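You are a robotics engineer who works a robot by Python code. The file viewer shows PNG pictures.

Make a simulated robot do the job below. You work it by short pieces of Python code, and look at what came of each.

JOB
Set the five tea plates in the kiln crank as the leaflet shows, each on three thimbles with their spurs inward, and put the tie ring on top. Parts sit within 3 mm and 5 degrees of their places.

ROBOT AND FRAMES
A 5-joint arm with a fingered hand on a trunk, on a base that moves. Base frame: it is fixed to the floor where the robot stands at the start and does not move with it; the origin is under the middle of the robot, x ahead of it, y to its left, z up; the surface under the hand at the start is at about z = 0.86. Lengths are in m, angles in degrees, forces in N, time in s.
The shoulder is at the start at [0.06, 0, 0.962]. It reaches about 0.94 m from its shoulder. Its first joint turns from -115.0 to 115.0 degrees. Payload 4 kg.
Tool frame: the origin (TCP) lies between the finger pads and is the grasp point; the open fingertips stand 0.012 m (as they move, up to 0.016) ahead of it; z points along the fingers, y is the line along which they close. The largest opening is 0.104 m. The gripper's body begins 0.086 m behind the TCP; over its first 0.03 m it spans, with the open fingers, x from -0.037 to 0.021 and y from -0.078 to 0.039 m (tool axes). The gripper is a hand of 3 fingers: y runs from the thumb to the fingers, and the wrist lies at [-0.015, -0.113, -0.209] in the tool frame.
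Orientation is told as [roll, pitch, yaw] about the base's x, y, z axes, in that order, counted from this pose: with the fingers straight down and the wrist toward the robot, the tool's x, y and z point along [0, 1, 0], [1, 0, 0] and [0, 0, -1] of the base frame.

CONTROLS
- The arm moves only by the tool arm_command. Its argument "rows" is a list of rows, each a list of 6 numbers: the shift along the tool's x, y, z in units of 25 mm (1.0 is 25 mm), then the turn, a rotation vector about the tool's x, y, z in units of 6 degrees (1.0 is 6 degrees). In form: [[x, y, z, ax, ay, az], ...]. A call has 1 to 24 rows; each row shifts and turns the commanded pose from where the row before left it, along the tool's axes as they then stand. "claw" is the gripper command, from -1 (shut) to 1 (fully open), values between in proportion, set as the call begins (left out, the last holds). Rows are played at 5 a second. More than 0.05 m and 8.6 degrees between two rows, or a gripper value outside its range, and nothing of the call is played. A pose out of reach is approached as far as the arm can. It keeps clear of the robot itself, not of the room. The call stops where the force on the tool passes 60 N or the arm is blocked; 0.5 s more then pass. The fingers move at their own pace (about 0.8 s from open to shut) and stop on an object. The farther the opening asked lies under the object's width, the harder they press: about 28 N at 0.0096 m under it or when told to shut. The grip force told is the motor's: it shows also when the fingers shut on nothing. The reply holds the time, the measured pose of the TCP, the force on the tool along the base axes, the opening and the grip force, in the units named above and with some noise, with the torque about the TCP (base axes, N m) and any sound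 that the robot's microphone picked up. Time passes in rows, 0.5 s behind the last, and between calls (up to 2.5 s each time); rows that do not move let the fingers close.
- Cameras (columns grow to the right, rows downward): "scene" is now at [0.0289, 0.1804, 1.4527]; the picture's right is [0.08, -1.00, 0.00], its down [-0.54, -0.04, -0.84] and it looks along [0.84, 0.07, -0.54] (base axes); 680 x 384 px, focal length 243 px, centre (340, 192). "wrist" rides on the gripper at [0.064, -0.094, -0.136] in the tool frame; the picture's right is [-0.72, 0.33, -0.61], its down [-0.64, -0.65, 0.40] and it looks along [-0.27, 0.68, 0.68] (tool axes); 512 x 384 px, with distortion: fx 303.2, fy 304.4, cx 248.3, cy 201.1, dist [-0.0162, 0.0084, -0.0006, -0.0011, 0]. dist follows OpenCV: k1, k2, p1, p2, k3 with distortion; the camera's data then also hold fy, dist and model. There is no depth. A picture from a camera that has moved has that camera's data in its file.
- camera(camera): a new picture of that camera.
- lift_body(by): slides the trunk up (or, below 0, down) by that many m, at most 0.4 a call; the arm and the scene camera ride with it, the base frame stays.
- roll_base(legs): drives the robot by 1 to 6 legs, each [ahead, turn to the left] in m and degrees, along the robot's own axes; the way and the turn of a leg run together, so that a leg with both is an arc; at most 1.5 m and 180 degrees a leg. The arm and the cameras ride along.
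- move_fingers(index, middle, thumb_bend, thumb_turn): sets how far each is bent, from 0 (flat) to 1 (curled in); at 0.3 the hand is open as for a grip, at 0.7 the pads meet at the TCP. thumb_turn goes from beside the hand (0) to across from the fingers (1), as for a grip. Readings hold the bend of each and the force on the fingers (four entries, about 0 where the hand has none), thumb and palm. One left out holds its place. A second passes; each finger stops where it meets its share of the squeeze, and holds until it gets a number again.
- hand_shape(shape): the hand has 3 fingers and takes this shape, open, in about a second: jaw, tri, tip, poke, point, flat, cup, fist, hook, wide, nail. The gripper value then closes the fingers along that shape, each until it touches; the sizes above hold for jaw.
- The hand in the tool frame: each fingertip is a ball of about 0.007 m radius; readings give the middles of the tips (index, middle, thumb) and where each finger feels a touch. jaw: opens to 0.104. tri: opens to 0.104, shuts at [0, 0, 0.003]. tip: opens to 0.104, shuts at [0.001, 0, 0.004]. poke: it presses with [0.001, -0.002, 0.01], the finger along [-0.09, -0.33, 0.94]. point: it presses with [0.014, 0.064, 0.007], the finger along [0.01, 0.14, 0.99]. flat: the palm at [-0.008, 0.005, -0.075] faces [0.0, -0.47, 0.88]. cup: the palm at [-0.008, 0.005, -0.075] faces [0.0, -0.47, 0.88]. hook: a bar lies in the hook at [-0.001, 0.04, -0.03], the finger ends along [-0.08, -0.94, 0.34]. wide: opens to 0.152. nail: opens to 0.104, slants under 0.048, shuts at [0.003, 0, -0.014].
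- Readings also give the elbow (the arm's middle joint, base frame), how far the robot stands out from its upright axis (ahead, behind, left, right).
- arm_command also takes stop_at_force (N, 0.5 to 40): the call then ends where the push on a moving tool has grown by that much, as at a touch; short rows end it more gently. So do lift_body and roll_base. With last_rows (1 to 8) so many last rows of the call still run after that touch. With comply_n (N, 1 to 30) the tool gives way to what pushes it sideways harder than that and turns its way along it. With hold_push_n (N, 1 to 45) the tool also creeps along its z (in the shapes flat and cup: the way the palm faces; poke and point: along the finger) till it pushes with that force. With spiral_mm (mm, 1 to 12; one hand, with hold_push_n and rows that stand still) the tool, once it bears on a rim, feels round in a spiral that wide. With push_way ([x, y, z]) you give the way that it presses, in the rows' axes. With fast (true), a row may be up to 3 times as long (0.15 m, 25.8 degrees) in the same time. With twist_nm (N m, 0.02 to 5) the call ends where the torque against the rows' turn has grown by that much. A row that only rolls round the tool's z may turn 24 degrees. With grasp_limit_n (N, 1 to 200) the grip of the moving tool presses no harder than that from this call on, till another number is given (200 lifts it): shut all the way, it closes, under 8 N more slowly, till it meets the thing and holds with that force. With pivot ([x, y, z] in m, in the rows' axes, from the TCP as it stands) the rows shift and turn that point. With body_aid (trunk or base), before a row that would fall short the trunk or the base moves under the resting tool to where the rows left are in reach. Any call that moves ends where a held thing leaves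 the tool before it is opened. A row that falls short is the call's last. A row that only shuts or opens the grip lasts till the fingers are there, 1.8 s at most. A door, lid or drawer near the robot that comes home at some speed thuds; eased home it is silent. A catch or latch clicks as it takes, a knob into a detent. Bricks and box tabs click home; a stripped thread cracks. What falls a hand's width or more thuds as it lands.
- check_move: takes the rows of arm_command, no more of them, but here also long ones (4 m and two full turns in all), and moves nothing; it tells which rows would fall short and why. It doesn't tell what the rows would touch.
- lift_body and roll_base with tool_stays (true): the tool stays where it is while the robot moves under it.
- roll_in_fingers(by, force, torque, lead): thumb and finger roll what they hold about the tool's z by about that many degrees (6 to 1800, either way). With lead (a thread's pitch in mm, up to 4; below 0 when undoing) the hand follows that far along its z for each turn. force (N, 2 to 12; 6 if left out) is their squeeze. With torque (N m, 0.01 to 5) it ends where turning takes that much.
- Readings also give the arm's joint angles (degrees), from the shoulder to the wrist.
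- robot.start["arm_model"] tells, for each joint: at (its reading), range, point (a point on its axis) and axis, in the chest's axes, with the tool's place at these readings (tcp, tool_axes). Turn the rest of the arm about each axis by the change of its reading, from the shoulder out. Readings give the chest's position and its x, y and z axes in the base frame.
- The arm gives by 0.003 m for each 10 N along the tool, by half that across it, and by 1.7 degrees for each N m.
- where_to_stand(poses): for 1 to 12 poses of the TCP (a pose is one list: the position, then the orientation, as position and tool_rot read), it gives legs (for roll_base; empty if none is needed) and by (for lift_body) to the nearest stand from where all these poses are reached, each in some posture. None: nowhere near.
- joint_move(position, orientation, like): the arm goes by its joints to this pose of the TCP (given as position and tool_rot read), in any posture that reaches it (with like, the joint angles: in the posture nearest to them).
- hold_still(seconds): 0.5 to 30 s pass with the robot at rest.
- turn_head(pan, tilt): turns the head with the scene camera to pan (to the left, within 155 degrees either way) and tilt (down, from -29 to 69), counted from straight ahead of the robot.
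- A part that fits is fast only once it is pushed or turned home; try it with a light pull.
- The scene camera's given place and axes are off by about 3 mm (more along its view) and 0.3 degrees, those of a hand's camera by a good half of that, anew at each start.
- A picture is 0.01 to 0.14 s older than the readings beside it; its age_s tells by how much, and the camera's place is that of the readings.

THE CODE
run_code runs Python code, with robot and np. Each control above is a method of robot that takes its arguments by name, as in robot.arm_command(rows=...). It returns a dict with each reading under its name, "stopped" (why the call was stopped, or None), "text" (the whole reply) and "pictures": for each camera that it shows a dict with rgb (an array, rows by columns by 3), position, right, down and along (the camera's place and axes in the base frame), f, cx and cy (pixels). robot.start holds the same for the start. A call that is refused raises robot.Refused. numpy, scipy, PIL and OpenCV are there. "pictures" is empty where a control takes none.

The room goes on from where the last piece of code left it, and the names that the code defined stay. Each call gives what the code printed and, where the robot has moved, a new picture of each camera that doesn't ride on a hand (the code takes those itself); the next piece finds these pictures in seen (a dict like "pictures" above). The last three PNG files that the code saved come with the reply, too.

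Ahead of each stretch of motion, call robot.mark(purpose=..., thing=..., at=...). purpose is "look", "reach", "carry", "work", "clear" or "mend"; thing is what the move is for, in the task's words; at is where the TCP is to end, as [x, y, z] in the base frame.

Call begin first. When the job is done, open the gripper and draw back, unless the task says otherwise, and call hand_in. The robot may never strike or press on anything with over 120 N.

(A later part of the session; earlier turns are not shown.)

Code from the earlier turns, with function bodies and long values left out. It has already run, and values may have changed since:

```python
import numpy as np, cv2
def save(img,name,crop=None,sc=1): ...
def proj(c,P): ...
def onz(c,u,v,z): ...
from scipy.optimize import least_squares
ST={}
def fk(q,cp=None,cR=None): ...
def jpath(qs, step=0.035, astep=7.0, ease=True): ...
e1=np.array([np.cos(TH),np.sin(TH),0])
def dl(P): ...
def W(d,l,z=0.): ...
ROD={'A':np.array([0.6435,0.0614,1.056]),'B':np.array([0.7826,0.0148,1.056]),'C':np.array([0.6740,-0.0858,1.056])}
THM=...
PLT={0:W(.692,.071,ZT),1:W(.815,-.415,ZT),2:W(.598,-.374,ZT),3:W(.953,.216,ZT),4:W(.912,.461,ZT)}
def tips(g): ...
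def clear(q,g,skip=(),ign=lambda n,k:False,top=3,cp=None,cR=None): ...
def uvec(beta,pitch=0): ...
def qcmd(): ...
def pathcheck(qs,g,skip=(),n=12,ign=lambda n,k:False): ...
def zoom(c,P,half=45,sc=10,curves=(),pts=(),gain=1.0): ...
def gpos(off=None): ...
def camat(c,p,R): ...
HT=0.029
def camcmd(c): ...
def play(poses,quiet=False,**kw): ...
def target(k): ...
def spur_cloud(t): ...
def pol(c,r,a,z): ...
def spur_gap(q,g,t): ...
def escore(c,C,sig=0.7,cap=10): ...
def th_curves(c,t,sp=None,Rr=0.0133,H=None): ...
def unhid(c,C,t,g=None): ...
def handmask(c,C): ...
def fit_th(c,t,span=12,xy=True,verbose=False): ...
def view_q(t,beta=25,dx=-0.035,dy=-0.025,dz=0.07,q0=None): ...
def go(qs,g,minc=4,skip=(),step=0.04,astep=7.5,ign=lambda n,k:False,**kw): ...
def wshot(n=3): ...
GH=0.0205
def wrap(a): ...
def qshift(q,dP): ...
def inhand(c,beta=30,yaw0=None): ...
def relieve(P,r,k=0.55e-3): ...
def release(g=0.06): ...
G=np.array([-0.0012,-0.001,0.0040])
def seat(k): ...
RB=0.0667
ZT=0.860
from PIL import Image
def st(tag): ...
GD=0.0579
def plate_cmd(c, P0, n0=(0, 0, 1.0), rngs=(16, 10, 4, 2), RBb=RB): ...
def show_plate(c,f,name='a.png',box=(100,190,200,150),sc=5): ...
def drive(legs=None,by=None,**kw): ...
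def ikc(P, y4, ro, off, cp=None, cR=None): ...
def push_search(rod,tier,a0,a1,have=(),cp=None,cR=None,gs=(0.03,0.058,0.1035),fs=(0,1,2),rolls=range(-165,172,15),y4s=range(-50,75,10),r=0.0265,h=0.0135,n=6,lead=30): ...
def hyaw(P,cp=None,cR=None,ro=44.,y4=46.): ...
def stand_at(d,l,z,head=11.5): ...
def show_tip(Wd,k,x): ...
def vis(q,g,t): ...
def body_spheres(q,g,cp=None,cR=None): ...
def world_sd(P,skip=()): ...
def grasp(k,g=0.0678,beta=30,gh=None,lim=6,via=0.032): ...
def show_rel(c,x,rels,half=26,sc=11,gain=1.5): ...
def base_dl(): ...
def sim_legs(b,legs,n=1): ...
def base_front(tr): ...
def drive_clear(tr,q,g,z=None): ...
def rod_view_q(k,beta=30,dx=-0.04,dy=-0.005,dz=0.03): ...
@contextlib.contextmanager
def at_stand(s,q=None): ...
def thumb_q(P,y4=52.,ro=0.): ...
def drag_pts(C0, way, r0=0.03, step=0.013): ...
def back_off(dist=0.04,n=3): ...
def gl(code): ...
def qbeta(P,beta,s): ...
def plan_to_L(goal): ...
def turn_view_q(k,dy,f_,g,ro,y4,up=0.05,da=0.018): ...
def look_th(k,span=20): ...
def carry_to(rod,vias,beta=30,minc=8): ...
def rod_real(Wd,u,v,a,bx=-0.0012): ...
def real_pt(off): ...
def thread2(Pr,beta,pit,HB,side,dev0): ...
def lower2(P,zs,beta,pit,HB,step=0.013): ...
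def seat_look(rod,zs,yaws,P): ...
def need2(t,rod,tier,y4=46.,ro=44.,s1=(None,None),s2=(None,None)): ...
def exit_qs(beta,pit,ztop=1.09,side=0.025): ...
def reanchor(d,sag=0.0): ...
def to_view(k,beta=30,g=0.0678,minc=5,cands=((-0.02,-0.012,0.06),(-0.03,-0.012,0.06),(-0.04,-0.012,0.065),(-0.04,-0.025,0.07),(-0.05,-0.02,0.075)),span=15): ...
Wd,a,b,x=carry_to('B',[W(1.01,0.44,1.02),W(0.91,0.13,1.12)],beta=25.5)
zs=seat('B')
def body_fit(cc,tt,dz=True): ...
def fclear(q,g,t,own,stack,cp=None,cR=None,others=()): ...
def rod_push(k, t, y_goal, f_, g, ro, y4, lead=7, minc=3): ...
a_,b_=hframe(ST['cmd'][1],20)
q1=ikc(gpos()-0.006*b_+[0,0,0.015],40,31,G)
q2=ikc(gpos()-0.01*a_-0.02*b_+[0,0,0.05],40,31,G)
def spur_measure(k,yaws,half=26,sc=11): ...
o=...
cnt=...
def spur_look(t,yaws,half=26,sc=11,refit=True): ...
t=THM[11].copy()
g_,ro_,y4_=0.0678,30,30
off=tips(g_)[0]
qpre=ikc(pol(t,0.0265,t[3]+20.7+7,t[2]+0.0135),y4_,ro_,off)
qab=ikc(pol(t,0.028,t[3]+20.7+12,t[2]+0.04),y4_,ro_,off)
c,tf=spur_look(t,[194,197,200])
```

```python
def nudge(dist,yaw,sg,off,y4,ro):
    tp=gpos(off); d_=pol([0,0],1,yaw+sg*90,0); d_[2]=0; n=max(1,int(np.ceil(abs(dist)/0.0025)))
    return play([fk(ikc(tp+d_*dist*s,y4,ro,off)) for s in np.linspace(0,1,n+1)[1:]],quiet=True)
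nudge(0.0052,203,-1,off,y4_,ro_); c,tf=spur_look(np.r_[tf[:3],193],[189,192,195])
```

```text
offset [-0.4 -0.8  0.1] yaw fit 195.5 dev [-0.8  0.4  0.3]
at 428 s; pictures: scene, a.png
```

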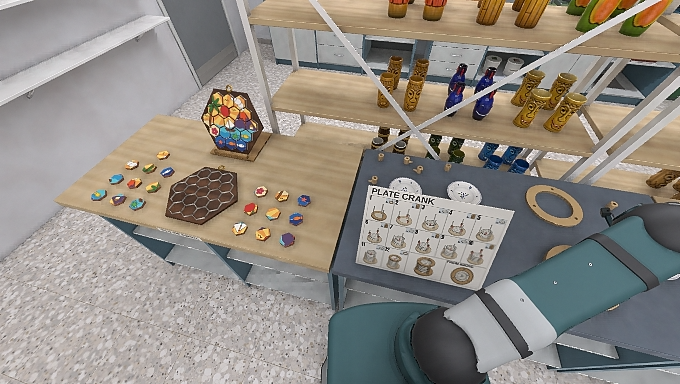

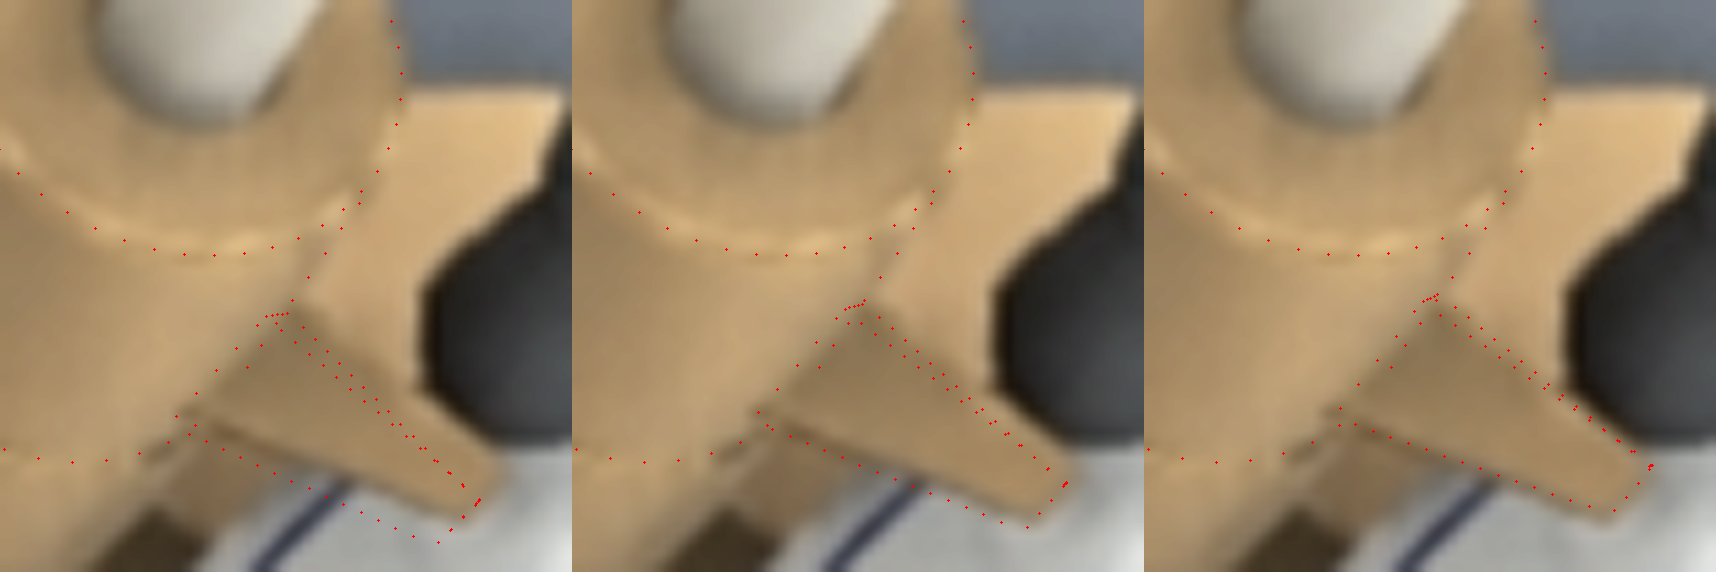

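```python
nudge(0.0013,198,-1,off,y4_,ro_); c,tf=spur_look(np.r_[tf[:3],192],[189,192,195])
```

```text
offset [ 0.3 -1.1  0.1] yaw fit 189.7 dev [ 0.4 -0.7  0.5]
at 429 s; pictures: scene, a.png
```

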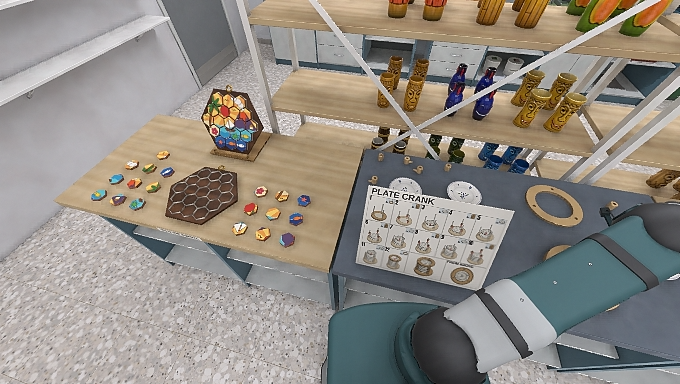

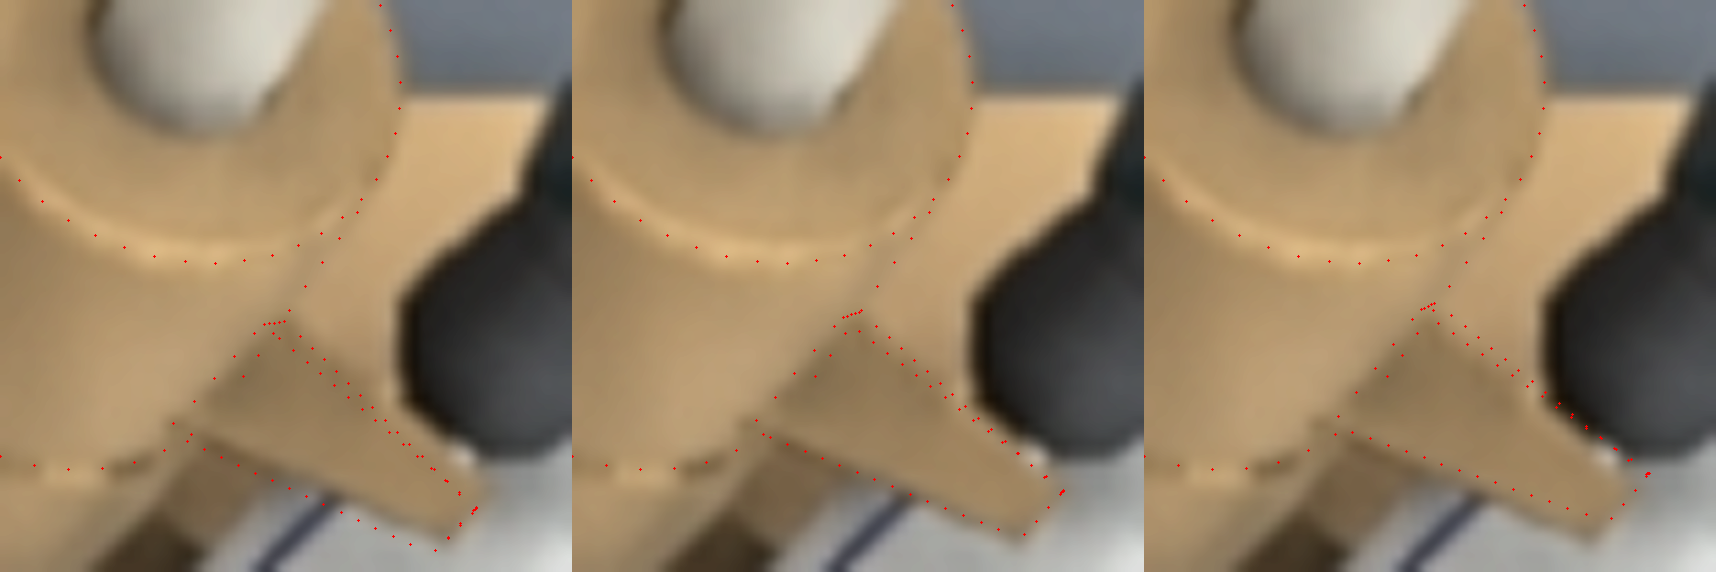

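```python
THM[11]=np.r_[ROD['B'][:2],zs,191.]
tp=gpos(off); d_=pol([0,0],1,198+90,0); d_[2]=0
ex=[ikc(tp+0.004*d_+[0,0,0.004],y4_,ro_,off),ikc(tp+0.006*d_+[-0.002,0,0.035],y4_+2,ro_,off),ikc(gpos()+[0.005,0,0.125],38,36,G)]
t=THM[9]; q=ikc(t[:3]+[0,0,0.06],46,44,G); qv=view_q(t,30,-0.02,-0.012,0.06,q0=q); print(vis(qv,0.0678,t))
vs=[ikc(W(0.82,0.0,1.125),43,41,G),ikc(W(0.98,0.28,1.04),46,44,G)]
robot.mark(purpose='reach',thing='thimble',at=list(map(float,t[:3]+[0,0,GH])))
go(ex+vs+[qv],0.0678,minc=1,ign=lambda n,k:n=='i0' and k=='sp11'); c,t=look_th(9,15); THM[9]=t; reanchor(c['dev']*1e-3,-0.0015)
```

```text
(np.float64(1.0), array([179., 289.]))
clear [(2.9, 'th11', 'i0'), (8.1, 'sp11', 'm0'), (9.6, 'th2', 'i0'), (10.6, 'pl0', 'm0')]
t 433.8 p [0.9302, 0.6066, 0.927] rot [30.3, 0.1, -25.8] F [-1.2, -0.3, -1.0] gap 0.0651 grip 0.1 stop None
seen [  0.9478   0.6199   0.86   114.9111] had [  0.9472   0.6212   0.86   115.3193] dev [ 2.6 -1.2  2.5]
at 434 s; pictures: scene, a.png
```

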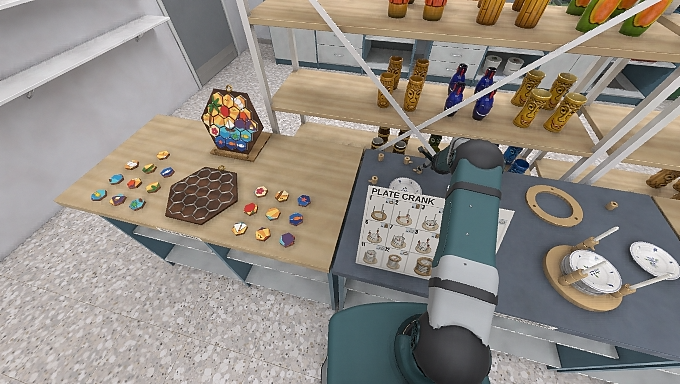

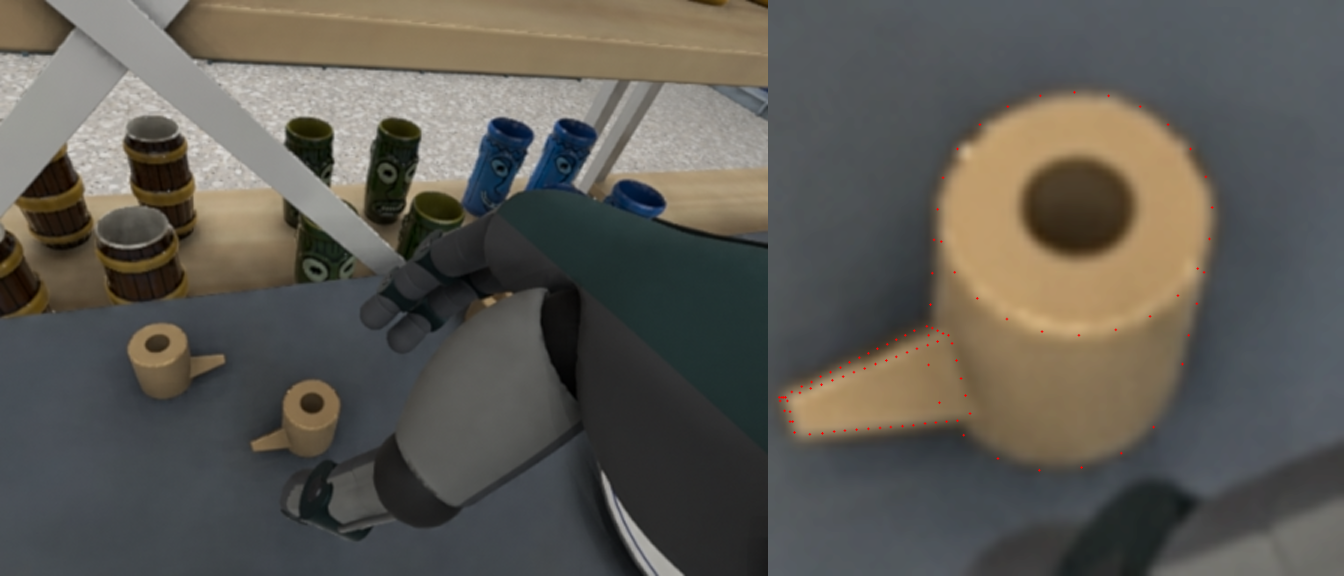

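```python
REL,cg=grasp(9,g=0.0678,lim=7); print('rel',REL)
c=wshot(); x=inhand(c); x2=x.copy(); x2[4]-=3.3; Image.fromarray(show_rel(c,x2,[REL-3,REL,REL+3],half=32,sc=9)).save('a.png')
```

```text
clear [(8.1, 'table', 'm0'), (18.2, 'sp9', 't0'), (18.3, 'th9', 't0'), (34.9, 'pl4', 't1')]
at grasp [  0.9482   0.62     0.86   115.0025] [1.2 1.2 1.8]
before closing: x -0.8 y 0.1 up 8.6 [50, 40, 40] [30.8  3.2]
t 437.2 p [0.9492, 0.6216, 0.8856] rot [30.6, 0.1, -25.3] F [-0.4, -0.4, 1.2] gap 0.0207 grip 4.3 stop None
t 438.0 p [0.9485, 0.6188, 0.8847] rot [30.6, 0.1, -25.3] F [0.3, 0.6, 1.0] gap 0.0188 grip 5.6 stop None
closed t 438.0 p [0.9485, 0.6188, 0.8847] F [0.3, 0.6, 1.0] Fm [-0.17, 0.03, 0.79] gap 0.0188 ff [2.4, 2.4] 4.8 tips [[6.4, 14.6, 4.0], [-10.6, 13.0, 4.5], [-0.3, -20.1, 3.2]] rel [[-1.3, -4.5, -0.2], [1.9, -4.0, 0.2], [0.3, 5.0, -0.5]] None
rel 139.94036098866968
in hand: x -0.7 y -1.2 up 9.0 [61, 40, 26] tilt [29.6  5.5]
at 438 s; pictures: scene, a.png
```

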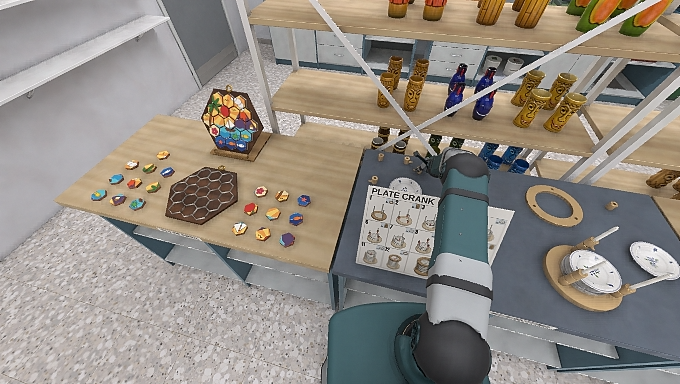

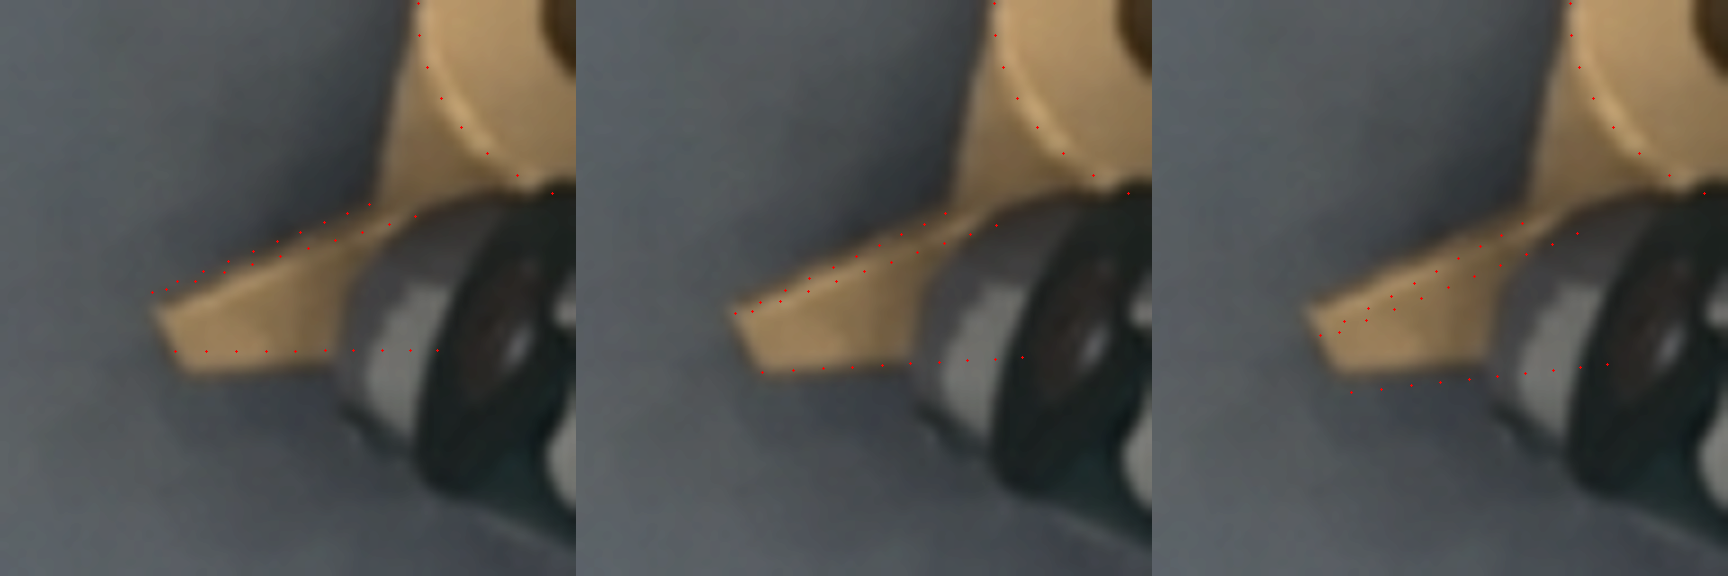

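```python
THM.pop(9); REL=140.
cc=dict(c); print(dl(PLT[3]))
for d_ in (0.14,0.17,0.2,0.23):
    fn=lambda l_:wrap(hyaw(np.r_[ROD['C'][:2],0.963],*stand_at(d_,l_,1.238,11.8+55))+REL-target('C'))
    from scipy.optimize import brentq
    l_=brentq(fn,0.05,0.33); s=stand_at(d_,l_,1.238,11.8+55)
    with at_stand(s):
        print('M',d_,round(l_,3),ikc(np.r_[ROD['C'][:2],1.11],46,44,G).round())
        for way in ([W(0.90,0.085,ZT),W(0.78,0.06,ZT),W(0.66,0.06,ZT)],[W(0.84,0.075,ZT),W(0.66,0.06,ZT)]):
            D=drag_pts(PLT[3],way)
            for y4,ro in ((52,0),(46,0),(52,-20),(46,-20)):
                Q=[thumb_q(p_,y4,ro) for p_ in D]
                if any(q is None for q in Q): print('   ',y4,ro,'no'); continue
                w=min(clear(q,GD,skip=('pl3',),ign=lambda n,k:k=='table')[0] for q in Q[::2]); p,R=fk(Q[0]); print('   ',y4,ro,w,Q[0].round(),'tips z',((p+tips(GD)@R.T)[:,2]-ZT).round(4))
```

```text
[0.96  0.223 0.86 ]
M 0.14 0.251 [101.  36.  94.   4.  44.]
    52 0 no
    46 0 no
    52 -20 no
    46 -20 no
    52 0 (-48.9, 'leaflet', 'fore') [60. 93. 22. 13.  0.] tips z [0.0377 0.0373 0.0201]
    46 0 no
    52 -20 (-47.6, 'leaflet', 'fore') [ 58.  94.  21.  13. -20.] tips z [0.0332 0.0374 0.0202]
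    46 -20 no
M 0.17 0.219 [101.  31. 104.  -1.  44.]
    52 0 (-26.3, 'leaflet', 'fore') [58. 83. 44.  2.  0.] tips z [0.0377 0.0373 0.0202]
    46 0 (-23.5, 'leaflet', 'fore') [58. 87. 31. 15.  0.] tips z [0.0302 0.0298 0.0202]
    52 -20 (-26.5, 'leaflet', 'fore') [ 56.  83.  43.   2. -20.] tips z [0.0332 0.0374 0.0202]
    46 -20 (-23.4, 'leaflet', 'fore') [ 56.  88.  31.  16. -20.] tips z [0.0262 0.03   0.0202]
    52 0 (-27.0, 'leaflet', 'fore') [58. 81. 48. -0.  0.] tips z [0.0377 0.0373 0.0202]
    46 0 (-17.7, 'leaflet', 'fore') [58. 85. 37. 12.  0.] tips z [0.0302 0.0298 0.0202]
    52 -20 (-31.6, 'leaflet', 'fore') [ 56.  81.  47.  -0. -20.] tips z [0.0332 0.0374 0.0202]
    46 -20 (-17.7, 'leaflet', 'fore') [ 56.  85.  37.  12. -20.] tips z [0.0262 0.03   0.0202]
M 0.2 0.188 [101.  25. 114.  -5.  44.]
    52 0 (-9.5, 'leaflet', 'fore') [56. 76. 58. -6.  0.] tips z [0.0377 0.0373 0.0202]
    46 0 (2.8, 'leaflet', 'fore') [56. 78. 51.  5.  0.] tips z [0.0302 0.0299 0.0202]
    52 -20 (-11.1, 'leaflet', 'fore') [ 54.  76.  58.  -6. -20.] tips z [0.0332 0.0374 0.0202]
    46 -20 (1.3, 'leaflet', 'fore') [ 54.  78.  51.   5. -20.] tips z [0.0262 0.03   0.0202]
    52 0 (-12.4, 'leaflet', 'fore') [55. 75. 61. -8.  0.] tips z [0.0377 0.0373 0.0202]
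    46 0 (-0.1, 'leaflet', 'fore') [55. 77. 54.  3.  0.] tips z [0.0302 0.0299 0.0202]
    52 -20 (-20.4, 'leaflet', 'fore') [ 53.  75.  61.  -7. -20.] tips z [0.0332 0.0374 0.0202]
    46 -20 (-5.3, 'leaflet', 'fore') [ 53.  77.  54.   4. -20.] tips z [0.0262 0.03   0.0202]
M 0.23 0.157 [101.  20. 122.  -8.  44.]
    52 0 (4.8, 'leaflet', 'fore') [ 53.  71.  69. -12.   0.] tips z [0.0377 0.0373 0.0202]
    46 0 (18.4, 'leaflet', 'fore') [53. 72. 63. -2.  0.] tips z [0.0303 0.0299 0.0202]
    52 -20 (2.1, 'leaflet', 'fore') [ 51.  71.  69. -12. -20.] tips z [0.0332 0.0374 0.0202]
    46 -20 (15.5, 'leaflet', 'fore') [ 51.  73.  63.  -1. -20.] tips z [0.0262 0.03   0.0202]
    52 0 (-0.2, 'leaflet', 'fore') [ 53.  70.  71. -13.   0.] tips z [0.0377 0.0373 0.0202]
    46 0 (13.3, 'leaflet', 'fore') [53. 71. 65. -3.  0.] tips z [0.0303 0.0299 0.0202]
    52 -20 (-9.5, 'leaflet', 'fore') [ 51.  70.  71. -13. -20.] tips z [0.0332 0.0374 0.0202]
    46 -20 (5.9, 'leaflet', 'fore') [ 51.  71.  65.  -3. -20.] tips z [0.0262 0.03   0.0202]
at 438 s; pictures: none, as the robot has not moved
```

```python
def drag_centres(C0,T):
    # trailer model: the plate follows the finger at 43 mm
    C=np.array(C0[:2],float); out=[]
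    for p_ in T:
        v=p_[:2]-C; n=np.linalg.norm(v)
        if n>0.043: C=C+v*(1-0.043/n)
        out.append(np.r_[C,ZT])
    return out
def drag_clear(q,g,f_,C,k):
    Sp,N=body_spheres(q,g); X=Sp[:,:3]; mine=np.char.startswith(N,'imt'[f_]+'0'); fin=np.array([len(n)==2 for n in N])
    r_=np.hypot(*(X[:,:2]-C[:2]).T); h_=X[:,2]-ZT
    prof=np.array([[0,0.0094],[0.02,0.0094],[0.04,0.0096],[0.0445,0.011],[0.049,0.0155],[0.053,0.0188],[0.058,0.0192],[0.064,0.0195],[0.07,0.0195]])
    dp=np.min(np.hypot(r_[:,None]-prof[:,0],np.maximum(h_[:,None]-prof[:,1],0)),1)
    D=world_sd(X,skip=('pl%d'%k,)); D['own']=np.where(mine,1,dp); D['table']=np.where(mine,1,D['table']); best=(1,)
    for kk,v in D.items():
        v=(v-Sp[:,3])*np.where(fin,2.5,1); i=np.argmin(v)
        if v[i]<best[0]: best=(v[i],kk,str(N[i]))
    return best
def drag_search(k,way,gs=(0.058,0.1035),fs=(0,1,2),rolls=range(-45,76,15),y4s=range(0,61,6),n=8,ref=(44,46),every=5):
    T=drag_pts(PLT[k],way); Cs=drag_centres(PLT[k],T); idx=sorted(set([0,1,2,len(T)-1]+list(range(0,len(T),every)))); out=[]
    for g in gs:
      for f_ in fs:
        off=tips(g)[f_]
        for ro in rolls:
          for y4 in y4s:
            w=(1,)
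            for i in idx:
                q=ikc(T[i],y4,ro,off)
                if q is None or q[2]<25: w=(-1,); break
                w=min(w,drag_clear(q,g,f_,Cs[i],k))
                if w[0]<0.003: break
            if w[0]>0.003: out.append((round(float(w[0])*1e3,1),g,'imt'[f_],ro,y4,w[1:]))
    out.sort(key=lambda x:-(min(x[0],25)-0.03*abs(x[3]-ref[0])-0.05*abs(x[4]-ref[1]))); print(len(out),'found; plate ends',dl(Cs[-1]))
    for o1 in out[:n]: print('  ',o1)
    return out
sM=stand_at(0.225,0.162,1.238,11.8+58)
with at_stand(sM):
    o=drag_search(3,[W(0.86,0.085,ZT),W(0.70,0.062,ZT)],n=14)
```

```text
60 found; plate ends [0.7   0.056 0.86 ]
   (17.2, 0.1035, 't', 15, 42, ('own', 'i0'))
   (16.5, 0.1035, 't', 15, 48, ('leaflet', 'fore'))
   (16.6, 0.1035, 't', 0, 48, ('leaflet', 'fore'))
   (15.8, 0.1035, 'm', 30, 12, ('leaflet', 'cam'))
   (15.8, 0.1035, 'm', 30, 6, ('own', 'm1'))
   (14.9, 0.058, 'm', 15, 30, ('own', 'i0'))
   (15.8, 0.1035, 'm', 15, 6, ('own', 'i0'))
   (14.6, 0.058, 'm', 15, 24, ('leaflet', 'cam'))
   (14.9, 0.1035, 'm', 15, 18, ('leaflet', 'cam'))
   (13.7, 0.1035, 'm', 45, 24, ('own', 'm1'))
   (13.7, 0.1035, 'm', 45, 18, ('own', 'm1'))
   (13.7, 0.1035, 'm', 30, 24, ('leaflet', 'cam'))
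   (14.0, 0.1035, 't', -15, 48, ('leaflet', 'fore'))
   (13.2, 0.058, 'm', 30, 30, ('own', 'm1'))
at 438 s; pictures: none, as the robot has not moved
```

```python
fn=lambda l_:wrap(hyaw(np.r_[ROD['C'][:2],0.963],*stand_at(0.225,l_,1.238,11.8+33))+REL-target('C')); lM=brentq(fn,0.05,0.33)
goal=np.array([0.225-0.06*np.cos(np.radians(33)),lM-0.06*np.sin(np.radians(33)),33.]); b0=base_dl(); print(goal)
fl=lambda y:[[-0.05,float(y[0])],[float(y[1]),0.],[-0.05,float(goal[2]-b0[2]-y[0])]]
sol=least_squares(lambda y:(sim_legs(b0,fl(y))[-1]-goal)[:2],[70,-0.2],x_scale=[10,0.1]).x; legs=fl(sol); tr=sim_legs(b0,legs); print(np.round(legs,3),base_front(tr))
sh=ST['cp']+0.06*ST['cR'][:,0]; az=np.radians(b0[2]+11.8-66); qcar=ikc(np.r_[sh[:2]+0.57*np.array([np.cos(az),np.sin(az)]),1.195],46,44,G); print(qcar.round(),drive_clear(tr,qcar,0.02))
qs=[qshift(qcmd(),np.array([0,0,0.035])-0.008*e1),ikc(W(0.99,0.33,1.04),46,44,G),ikc(W(0.84,0.12,1.17),46,44,G),qcar]
assert base_front(tr)<0.54 and drive_clear(tr,qcar,0.02)[0]>40
robot.mark(purpose='carry',thing='thimble',at=[float(ROD['C'][0]),float(ROD['C'][1]),0.962])
go(qs,0.02,minc=7); drive(legs); print(base_dl(),'spur error',wrap(hyaw(np.r_[ROD['C'][:2],0.963])+REL-target('C')))
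reanchor(ST['p']-ST['cmd'][0],-0.001)
qv,a,b=rod_view_q('C'); go([qv],0.02,minc=15); st('view'); Wd=wshot(); x=inhand(Wd); show_tip(Wd,'C',x)
```

```text
[ 0.17467977  0.12945259 33.        ]
[[-5.00e-02  7.37e+01]
 [-1.99e-01  0.00e+00]
 [-5.00e-02 -5.49e+01]] 0.5454197352260541
[ 70.  12. 116.   6.  44.] (65.3, 'leaflet', 't0')
Traceback (most recent call last):
  File "code259", line 7, in <module>
    assert base_front(tr)<0.54 and drive_clear(tr,qcar,0.02)[0]>40
           ^^^^^^^^^^^^^^^^^^^^^^^^^^^^^^^^^^^^^^^^^^^^^^^^^^^^^^^
AssertionError
at 438 s; pictures: none, as the robot has not moved
```

```python
fl=lambda y:[[-0.08,float(y[0])],[float(y[1]),0.],[-0.04,float(goal[2]-b0[2]-y[0])]]
sol=least_squares(lambda y:(sim_legs(b0,fl(y))[-1]-goal)[:2],[70,-0.2],x_scale=[10,0.1]).x; legs=fl(sol); tr=sim_legs(b0,legs); print(np.round(legs,3),base_front(tr),drive_clear(tr,qcar,0.02))
assert base_front(tr)<0.537 and drive_clear(tr,qcar,0.02)[0]>40
robot.mark(purpose='carry',thing='thimble',at=[float(ROD['C'][0]),float(ROD['C'][1]),0.962])
go(qs,0.02,minc=7); drive(legs); print(base_dl(),'spur error',wrap(hyaw(np.r_[ROD['C'][:2],0.963])+REL-target('C')))
reanchor(ST['p']-ST['cmd'][0],-0.001)
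qv,a,b=rod_view_q('C'); go([qv],0.02,minc=15); st('view'); Wd=wshot(); x=inhand(Wd); show_tip(Wd,'C',x)
```

```text
[[-8.0000e-02  7.6679e+01]
 [-1.8400e-01  0.0000e+00]
 [-4.0000e-02 -5.7879e+01]] 0.5306738623283329 (61.7, 'leaflet', 'm0')
clear [(8.4, 'table', 'm0'), (43.6, 'sp10', 'i0'), (47.0, 'pl4', 't1'), (50.3, 'leaflet', 'fore')]
t 442.5 p [0.6365, 0.1036, 1.197] rot [30.3, 0.3, -77.8] F [-0.1, -0.7, 0.6] gap 0.0172 grip 6.9 stop None
base [0.1467, 0.1553, 44.4] shoulder [0.225 0.157 1.239] dev [-0.6 -0.4 -3. ] None
[ 0.175  0.122 32.6  ] spur error 0.3178879988090557
clear [(56.1, 'rodC', 'm0'), (131.2, 'rodA', 't0'), (140.7, 'rodB', 'i0'), (157.2, 'th0', 'm0')]
t 451.9 p [0.6312, -0.0955, 1.107] rot [30.2, 0.2, -71.2] F [-0.7, -0.4, -0.8] gap 0.0192 grip 6.7 stop None
view t 451.9 p [0.6312, -0.0955, 1.107] F [-0.7, -0.4, -0.8] Fm None gap 0.0192 ff [3.0, 3.7] 6.4 tips [[4.7, 13.9, 3.8], [-11.0, 12.3, 2.7], [-0.3, -20.1, 3.2]] rel [[0.1, -4.0, -0.7], [2.5, -2.8, 2.8], [0.9, 4.9, -0.5]] None
in hand: x -0.5 y -0.4 up 8.6 [62, 40, 27] tilt [27.3  4.9]
tip predicted [174.88 277.65] (149, 252, 16) dev [-0.8 -1.1 -2.6]
at 452 s; pictures: scene, a.png
```

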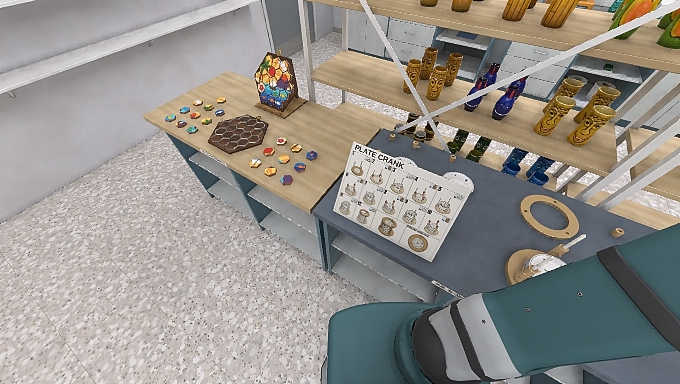

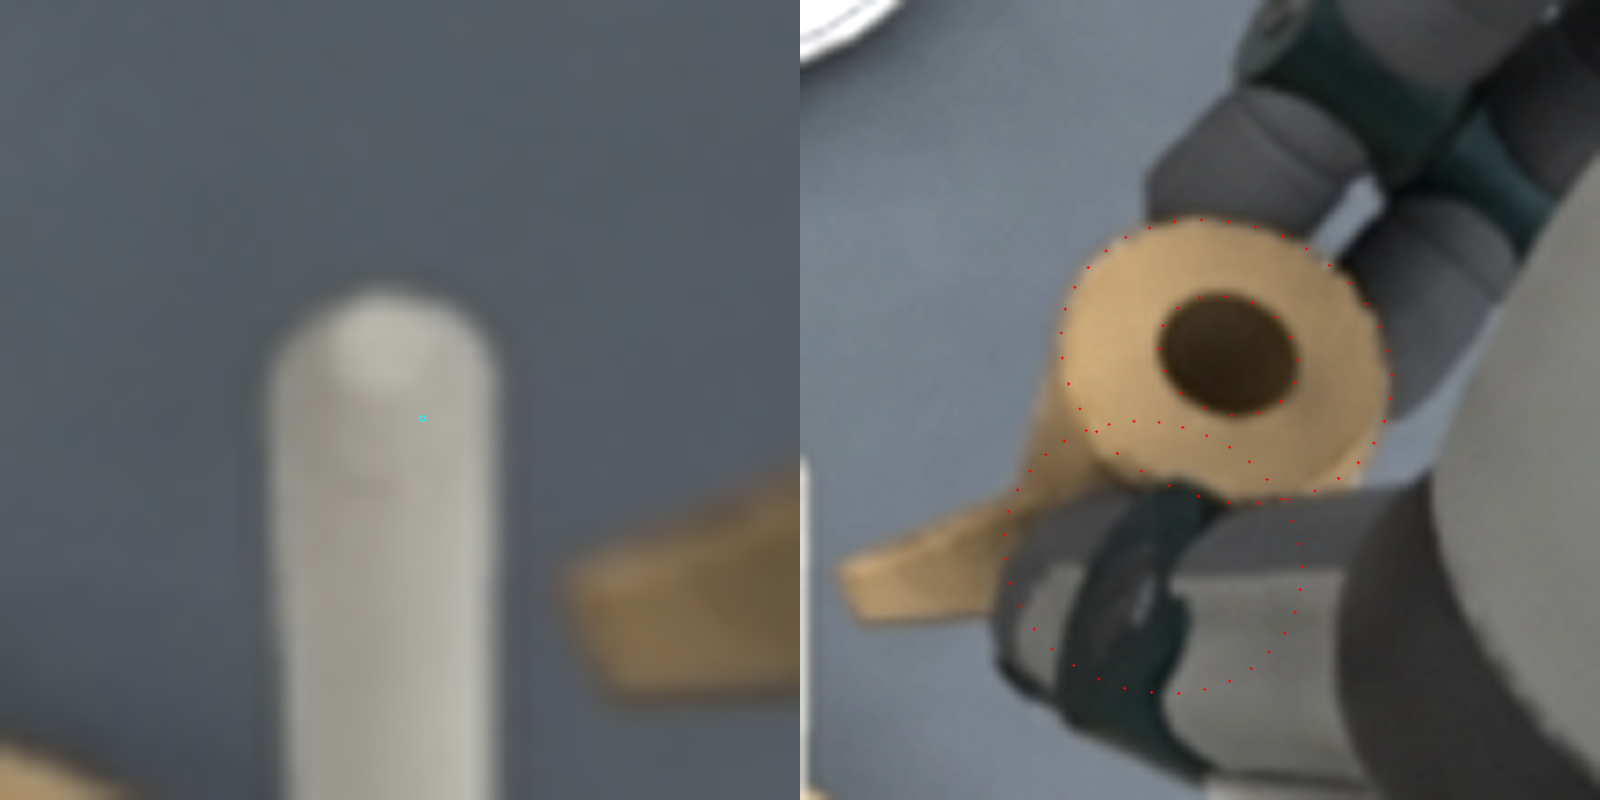

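```python
Pr=rod_real(Wd,149+382/16-0.5,252+345/16-0.5,a,0.0003); print(Pr,(Pr-ROD['C'])*1e3); assert np.linalg.norm(Pr-ROD['C'])<0.005; Pr=0.7*Pr+0.3*ROD['C']
reanchor(ST['p']-ST['cmd'][0],-0.001)
BETA,PIT=28.0,1.4; HB=x[:3]+HT*uvec(27.5,PIT)
P,r=thread2(Pr,BETA,PIT,HB,-0.02*a,np.zeros(3)); st('thread')
```

```text
[ 0.67368542 -0.083509    1.056     ] [ 1.48542158 -0.70900329  0.        ]
error above the tip [0.  0.8 1.5]
t 456.1 p [0.6726, -0.0856, 1.0485] rot [28.4, -1.3, -65.5] F [-1.8, 0.1, 0.4] gap 0.0185 grip 7.0 stop stopped in row 11: the force on the tool changed by as much as was asked; the commanded pose now lies on the row's line, as far along as the tool got
[-2.94, 1.98, 0.81] real [ 0.6729 -0.0838  1.0239]
thread t 456.1 p [0.6726, -0.0856, 1.0485] F [-1.8, 0.1, 0.4] Fm [-2.94, 1.98, 0.81] gap 0.0185 ff [2.9, 3.7] 6.5 tips [[5.9, 14.1, 2.7], [-10.8, 13.1, 4.7], [0.6, -21.2, 3.2]] rel [[-1.3, -3.8, -0.2], [1.9, -3.5, 0.2], [-0.5, 6.4, -0.3]] stopped in row 11: the force on the tool changed by as much as was asked; the commanded pose now lies on the row's line, as far along as the tool got
at 456 s; pictures: scene
```

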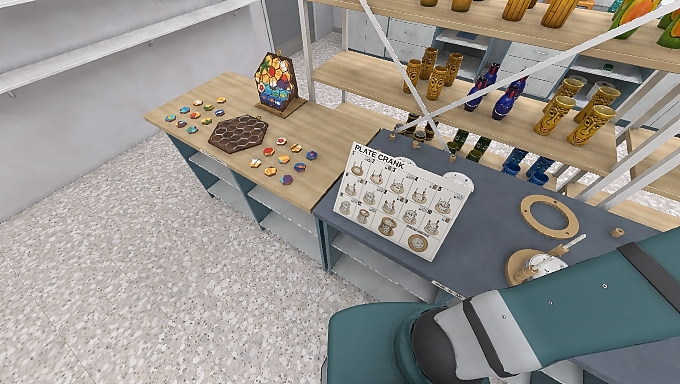

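```python
P=relieve(gpos(HB),r,k=0.45e-3); zs=seat('C'); BETA=29.5
r=lower2(P,zs,BETA,PIT,HB); st('low'); print('predicted yaw',(ST['r']['tool_rot'][2]+REL)%360)
c,tf=spur_look(np.r_[real_pt(HB)[:2],zs,72],[69,72,75],half=32,sc=9)
```

```text
t 459.0 p [0.6711, -0.0856, 0.9677] rot [29.8, -1.3, -66.8] F [-0.4, 0.0, 1.9] gap 0.0186 grip 7.6 stop stopped in row 4: the force on the tool changed by as much as was asked; the commanded pose now lies on the row's line, as far along as the tool got
bottom at [ 0.6718 -0.0829  0.9432] [ 0.672  -0.0836  0.9432] seat 0.9415
low t 459.0 p [0.6711, -0.0856, 0.9677] F [-0.4, 0.0, 1.9] Fm None gap 0.0186 ff [2.4, 4.2] 6.4 tips [[5.9, 14.1, 2.7], [-10.8, 13.1, 4.7], [-0.2, -19.9, 2.8]] rel [[-0.6, -4.3, -0.4], [2.9, -4.1, 0.6], [0.7, 4.7, 0.6]] stopped in row 4: the force on the tool changed by as much as was asked; the commanded pose now lies on the row's line, as far along as the tool got
predicted yaw 73.2
offset [ 0.2 -1.   0.5] yaw fit 71.5 dev [ 0.1 -0.7 -0. ]
at 459 s; pictures: scene, a.png
```

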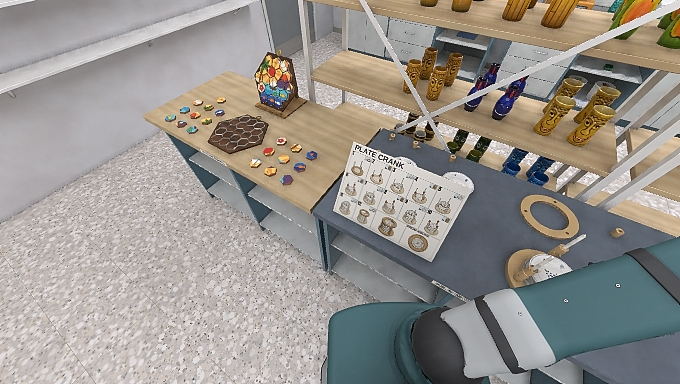

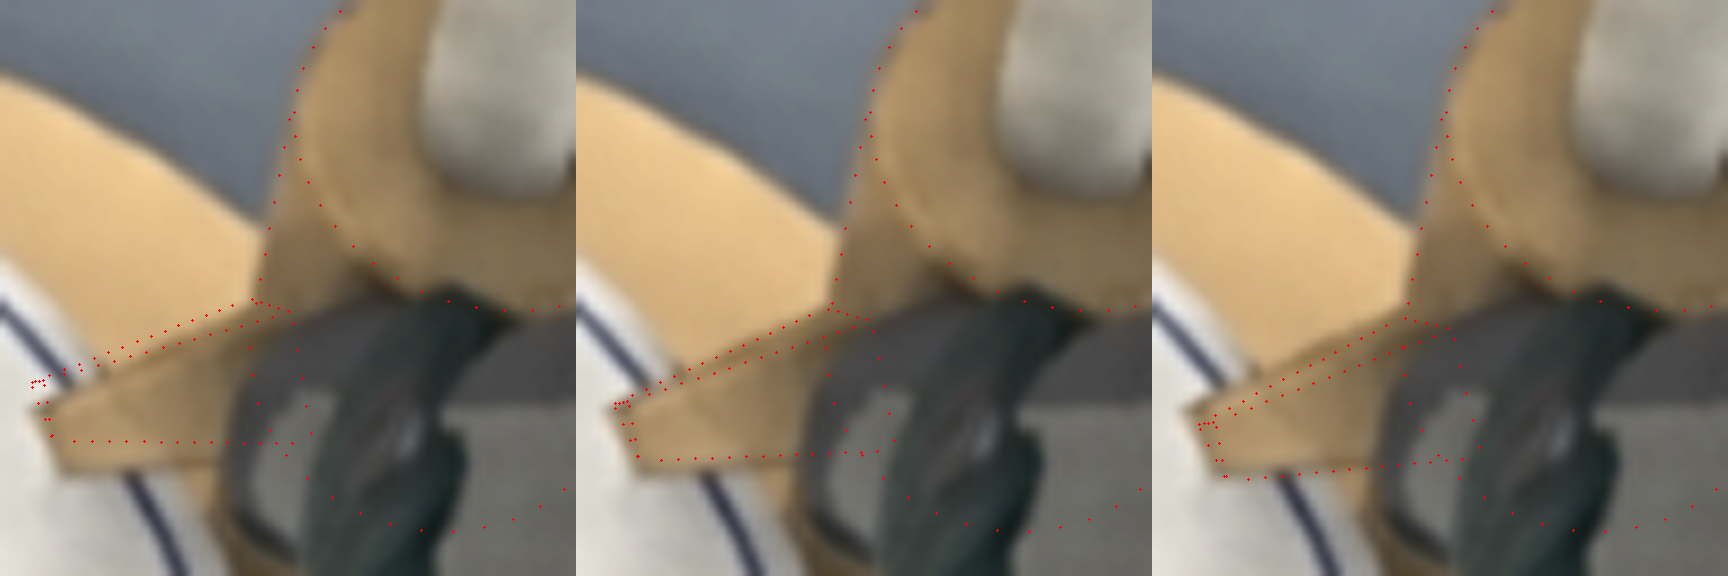

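```python
THM[9]=np.r_[ROD['C'][:2],zs,72.6]
way=[W(0.865,0.098,ZT),W(0.69,0.072,ZT)]
o=drag_search(3,way,gs=(0.1035,),fs=(2,),rolls=range(0,31,5),y4s=range(40,51,2),n=5,every=3)
GW=0.1035; OFFW=tips(GW)[2]; ro_,y4_=o[0][3],o[0][4]
D=drag_pts(PLT[3],way); qab=ikc(D[0]+[0,0,0.045],y4_,ro_,OFFW); print(proj(camat(c,*fk(qab)),PLT[3]))
ex=exit_qs(BETA,PIT,1.10); vs=[ikc(W(0.70,-0.13,1.145),45,38,G),ikc(W(0.83,0.04,1.10),45,26,G)]
print(pathcheck([qcmd()]+ex,GD),pathcheck(ex[-1:]+vs+[qab],GW))
```

```text
40 found; plate ends [0.69  0.066 0.86 ]
   (21.1, 0.1035, 't', 20, 44, ('leaflet', 'fore'))
   (21.0, 0.1035, 't', 15, 44, ('leaflet', 'fore'))
   (20.8, 0.1035, 't', 10, 44, ('leaflet', 'fore'))
   (20.7, 0.1035, 't', 5, 44, ('leaflet', 'fore'))
   (19.7, 0.1035, 't', 25, 44, ('own', 't1'))
[[122.84632227 351.6501644 ]]
[(13.9, 'th9', 't0'), (16.9, 'sp9', 't0'), (19.3, 'rodC', 'palm'), (23.4, 'th0', 'm0')] [(40.2, 'pl3', 't0'), (49.7, 'leaflet', 'fore'), (58.2, 'table', 't0'), (58.7, 'rodC', 'm0')]
at 459 s; pictures: none, as the robot has not moved
```

```python
def plate_flat(c,P0,zref=ZT+0.0176):
    cc=dict(c); cc['cmd']=c['tool']; P=np.r_[P0[:2],zref]
    for rng in ((12,),(5,),(2,)):
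        f=plate_cmd(cc,P,rngs=rng); cam=camcmd(cc); X=np.array([onz(cam,*e,zref+0.0012)[:2] for e in cc['E']])
        s=least_squares(lambda x:(np.linalg.norm(X-x,axis=1)-RB)*1e3,P[:2],loss='cauchy',f_scale=0.3,x_scale=1e-3); P=np.r_[s.x,zref]
    print('plate',P.round(4),np.round(dl(P),4),len(X),np.median(np.abs(s.fun)).round(2),'free fit',f[0].round(4)); return P,cc
robot.mark(purpose='clear',thing='thimble',at=list(map(float,fk(ex[-1])[0])))
release(GD); go(ex,GD,minc=8,quiet=True)
robot.mark(purpose='reach',thing='tea plate',at=list(map(float,D[0])))
qab=ikc(D[0]+[0,0,0.04]-0.015*e1,y4_,ro_,OFFW)
go(vs+[qab],GW,minc=15,claw=1); c=wshot(); P3,cc=plate_flat(c,PLT[3]); show_plate(cc,(P3,np.array([0,0,1.])),box=(0,200,300,184),sc=4); print(c['dev'])
```

```text
t 460.5 p [0.6713, -0.0856, 0.9673] rot [29.9, -1.3, -66.8] F [0.4, -0.1, 0.5] gap 0.0561 grip 0.1 stop None
clear [(13.9, 'th9', 't0'), (16.9, 'sp9', 't0'), (19.3, 'rodC', 'palm'), (23.4, 'th0', 'm0')]
clear [(35.2, 'pl3', 't0'), (44.3, 'leaflet', 'fore'), (53.2, 'table', 't0'), (58.6, 'rodC', 'm0')]
t 466.1 p [0.9307, 0.3791, 0.93] rot [14.3, -5.2, -4.8] F [0.1, 0.3, -0.2] gap 0.0959 grip 0.1 stop None
plate [0.8923 0.4134 0.8776] [0.958 0.222 0.878] 86 0.0 free fit [0.8922 0.4134 0.8777]
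[ 6.54011765 -1.96296329  1.75885922]
at 467 s; pictures: scene, a.png
```

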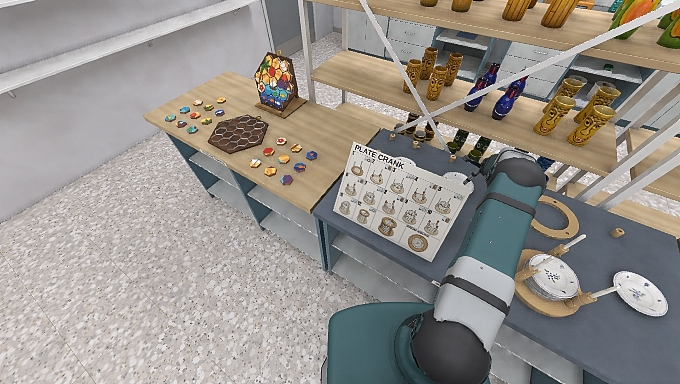

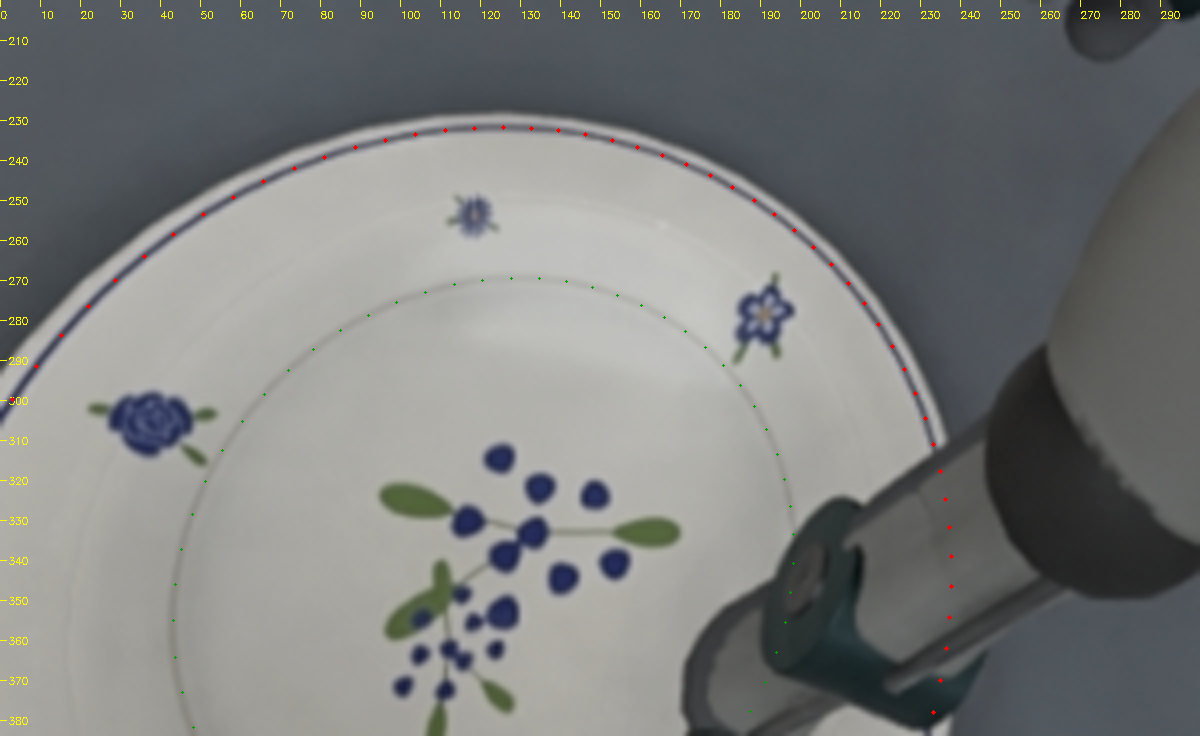

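```python
PLT[3]=np.r_[P3[:2],ZT]; reanchor(ST['p']-ST['cmd'][0]); print(ST['r']['fingertips'],OFFW)
ZD=ZT+0.0198; D=drag_pts(PLT[3],way); Q=[ikc(p_,y4_,ro_,OFFW) for p_ in D]; n1=int(np.argmin([np.linalg.norm(p_[:2]-(way[0][:2]+0.043*(way[0]-PLT[3])[:2]/np.linalg.norm((way[0]-PLT[3])[:2]))) for p_ in D])); print(n1,len(D))
robot.mark(purpose='work',thing='tea plate',at=list(map(float,fk(Q[-1])[0])))
r=play(jpath([qcmd(),ikc(D[0]+[0,0,0.012],y4_,ro_,OFFW),Q[0]],step=0.015)+[fk(q) for q in Q[1:n1+1]]); st('leg1'); print('thumb',dl(real_pt(np.array(r['fingertips'][2]))),(ST['p']-ST['cmd'][0])*1e3)
c=wshot(); Cs=drag_centres(PLT[3],D); P3,cc=plate_flat(c,Cs[n1]); print(dl(Cs[n1])); save(c['rgb'],'w.png',sc=2)
```

```text
[[0.0064, 0.0583, 0.003], [-0.0109, 0.0599, 0.0041], [-0.0001, -0.059, 0.0024]] [ 0.0001 -0.0588  0.0016]
13 29
t 470.8 p [0.8617, 0.2167, 0.8859] rot [14.2, -5.1, -17.2] F [0.7, 0.3, 1.6] gap 0.092 grip 0.1 stop None
leg1 t 470.8 p [0.8617, 0.2167, 0.8859] F [0.7, 0.3, 1.6] Fm None gap 0.092 ff [0.0, 0.1] 1.1 tips [[6.4, 58.3, 3.0], [-10.9, 59.9, 4.1], [0.8, -54.9, 2.1]] rel [None, None, [-5.1, -5.0, 7.1]] None
thumb [0.841 0.063 0.879] [-2.59693214  0.15244797 -0.55867151]
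plate [0.8196 0.2735 0.8776] [0.858 0.1   0.878] 75 0.01 free fit [0.8196 0.2734 0.8772]
[0.865 0.098 0.86 ]
at 471 s; pictures: scene, w.png
```

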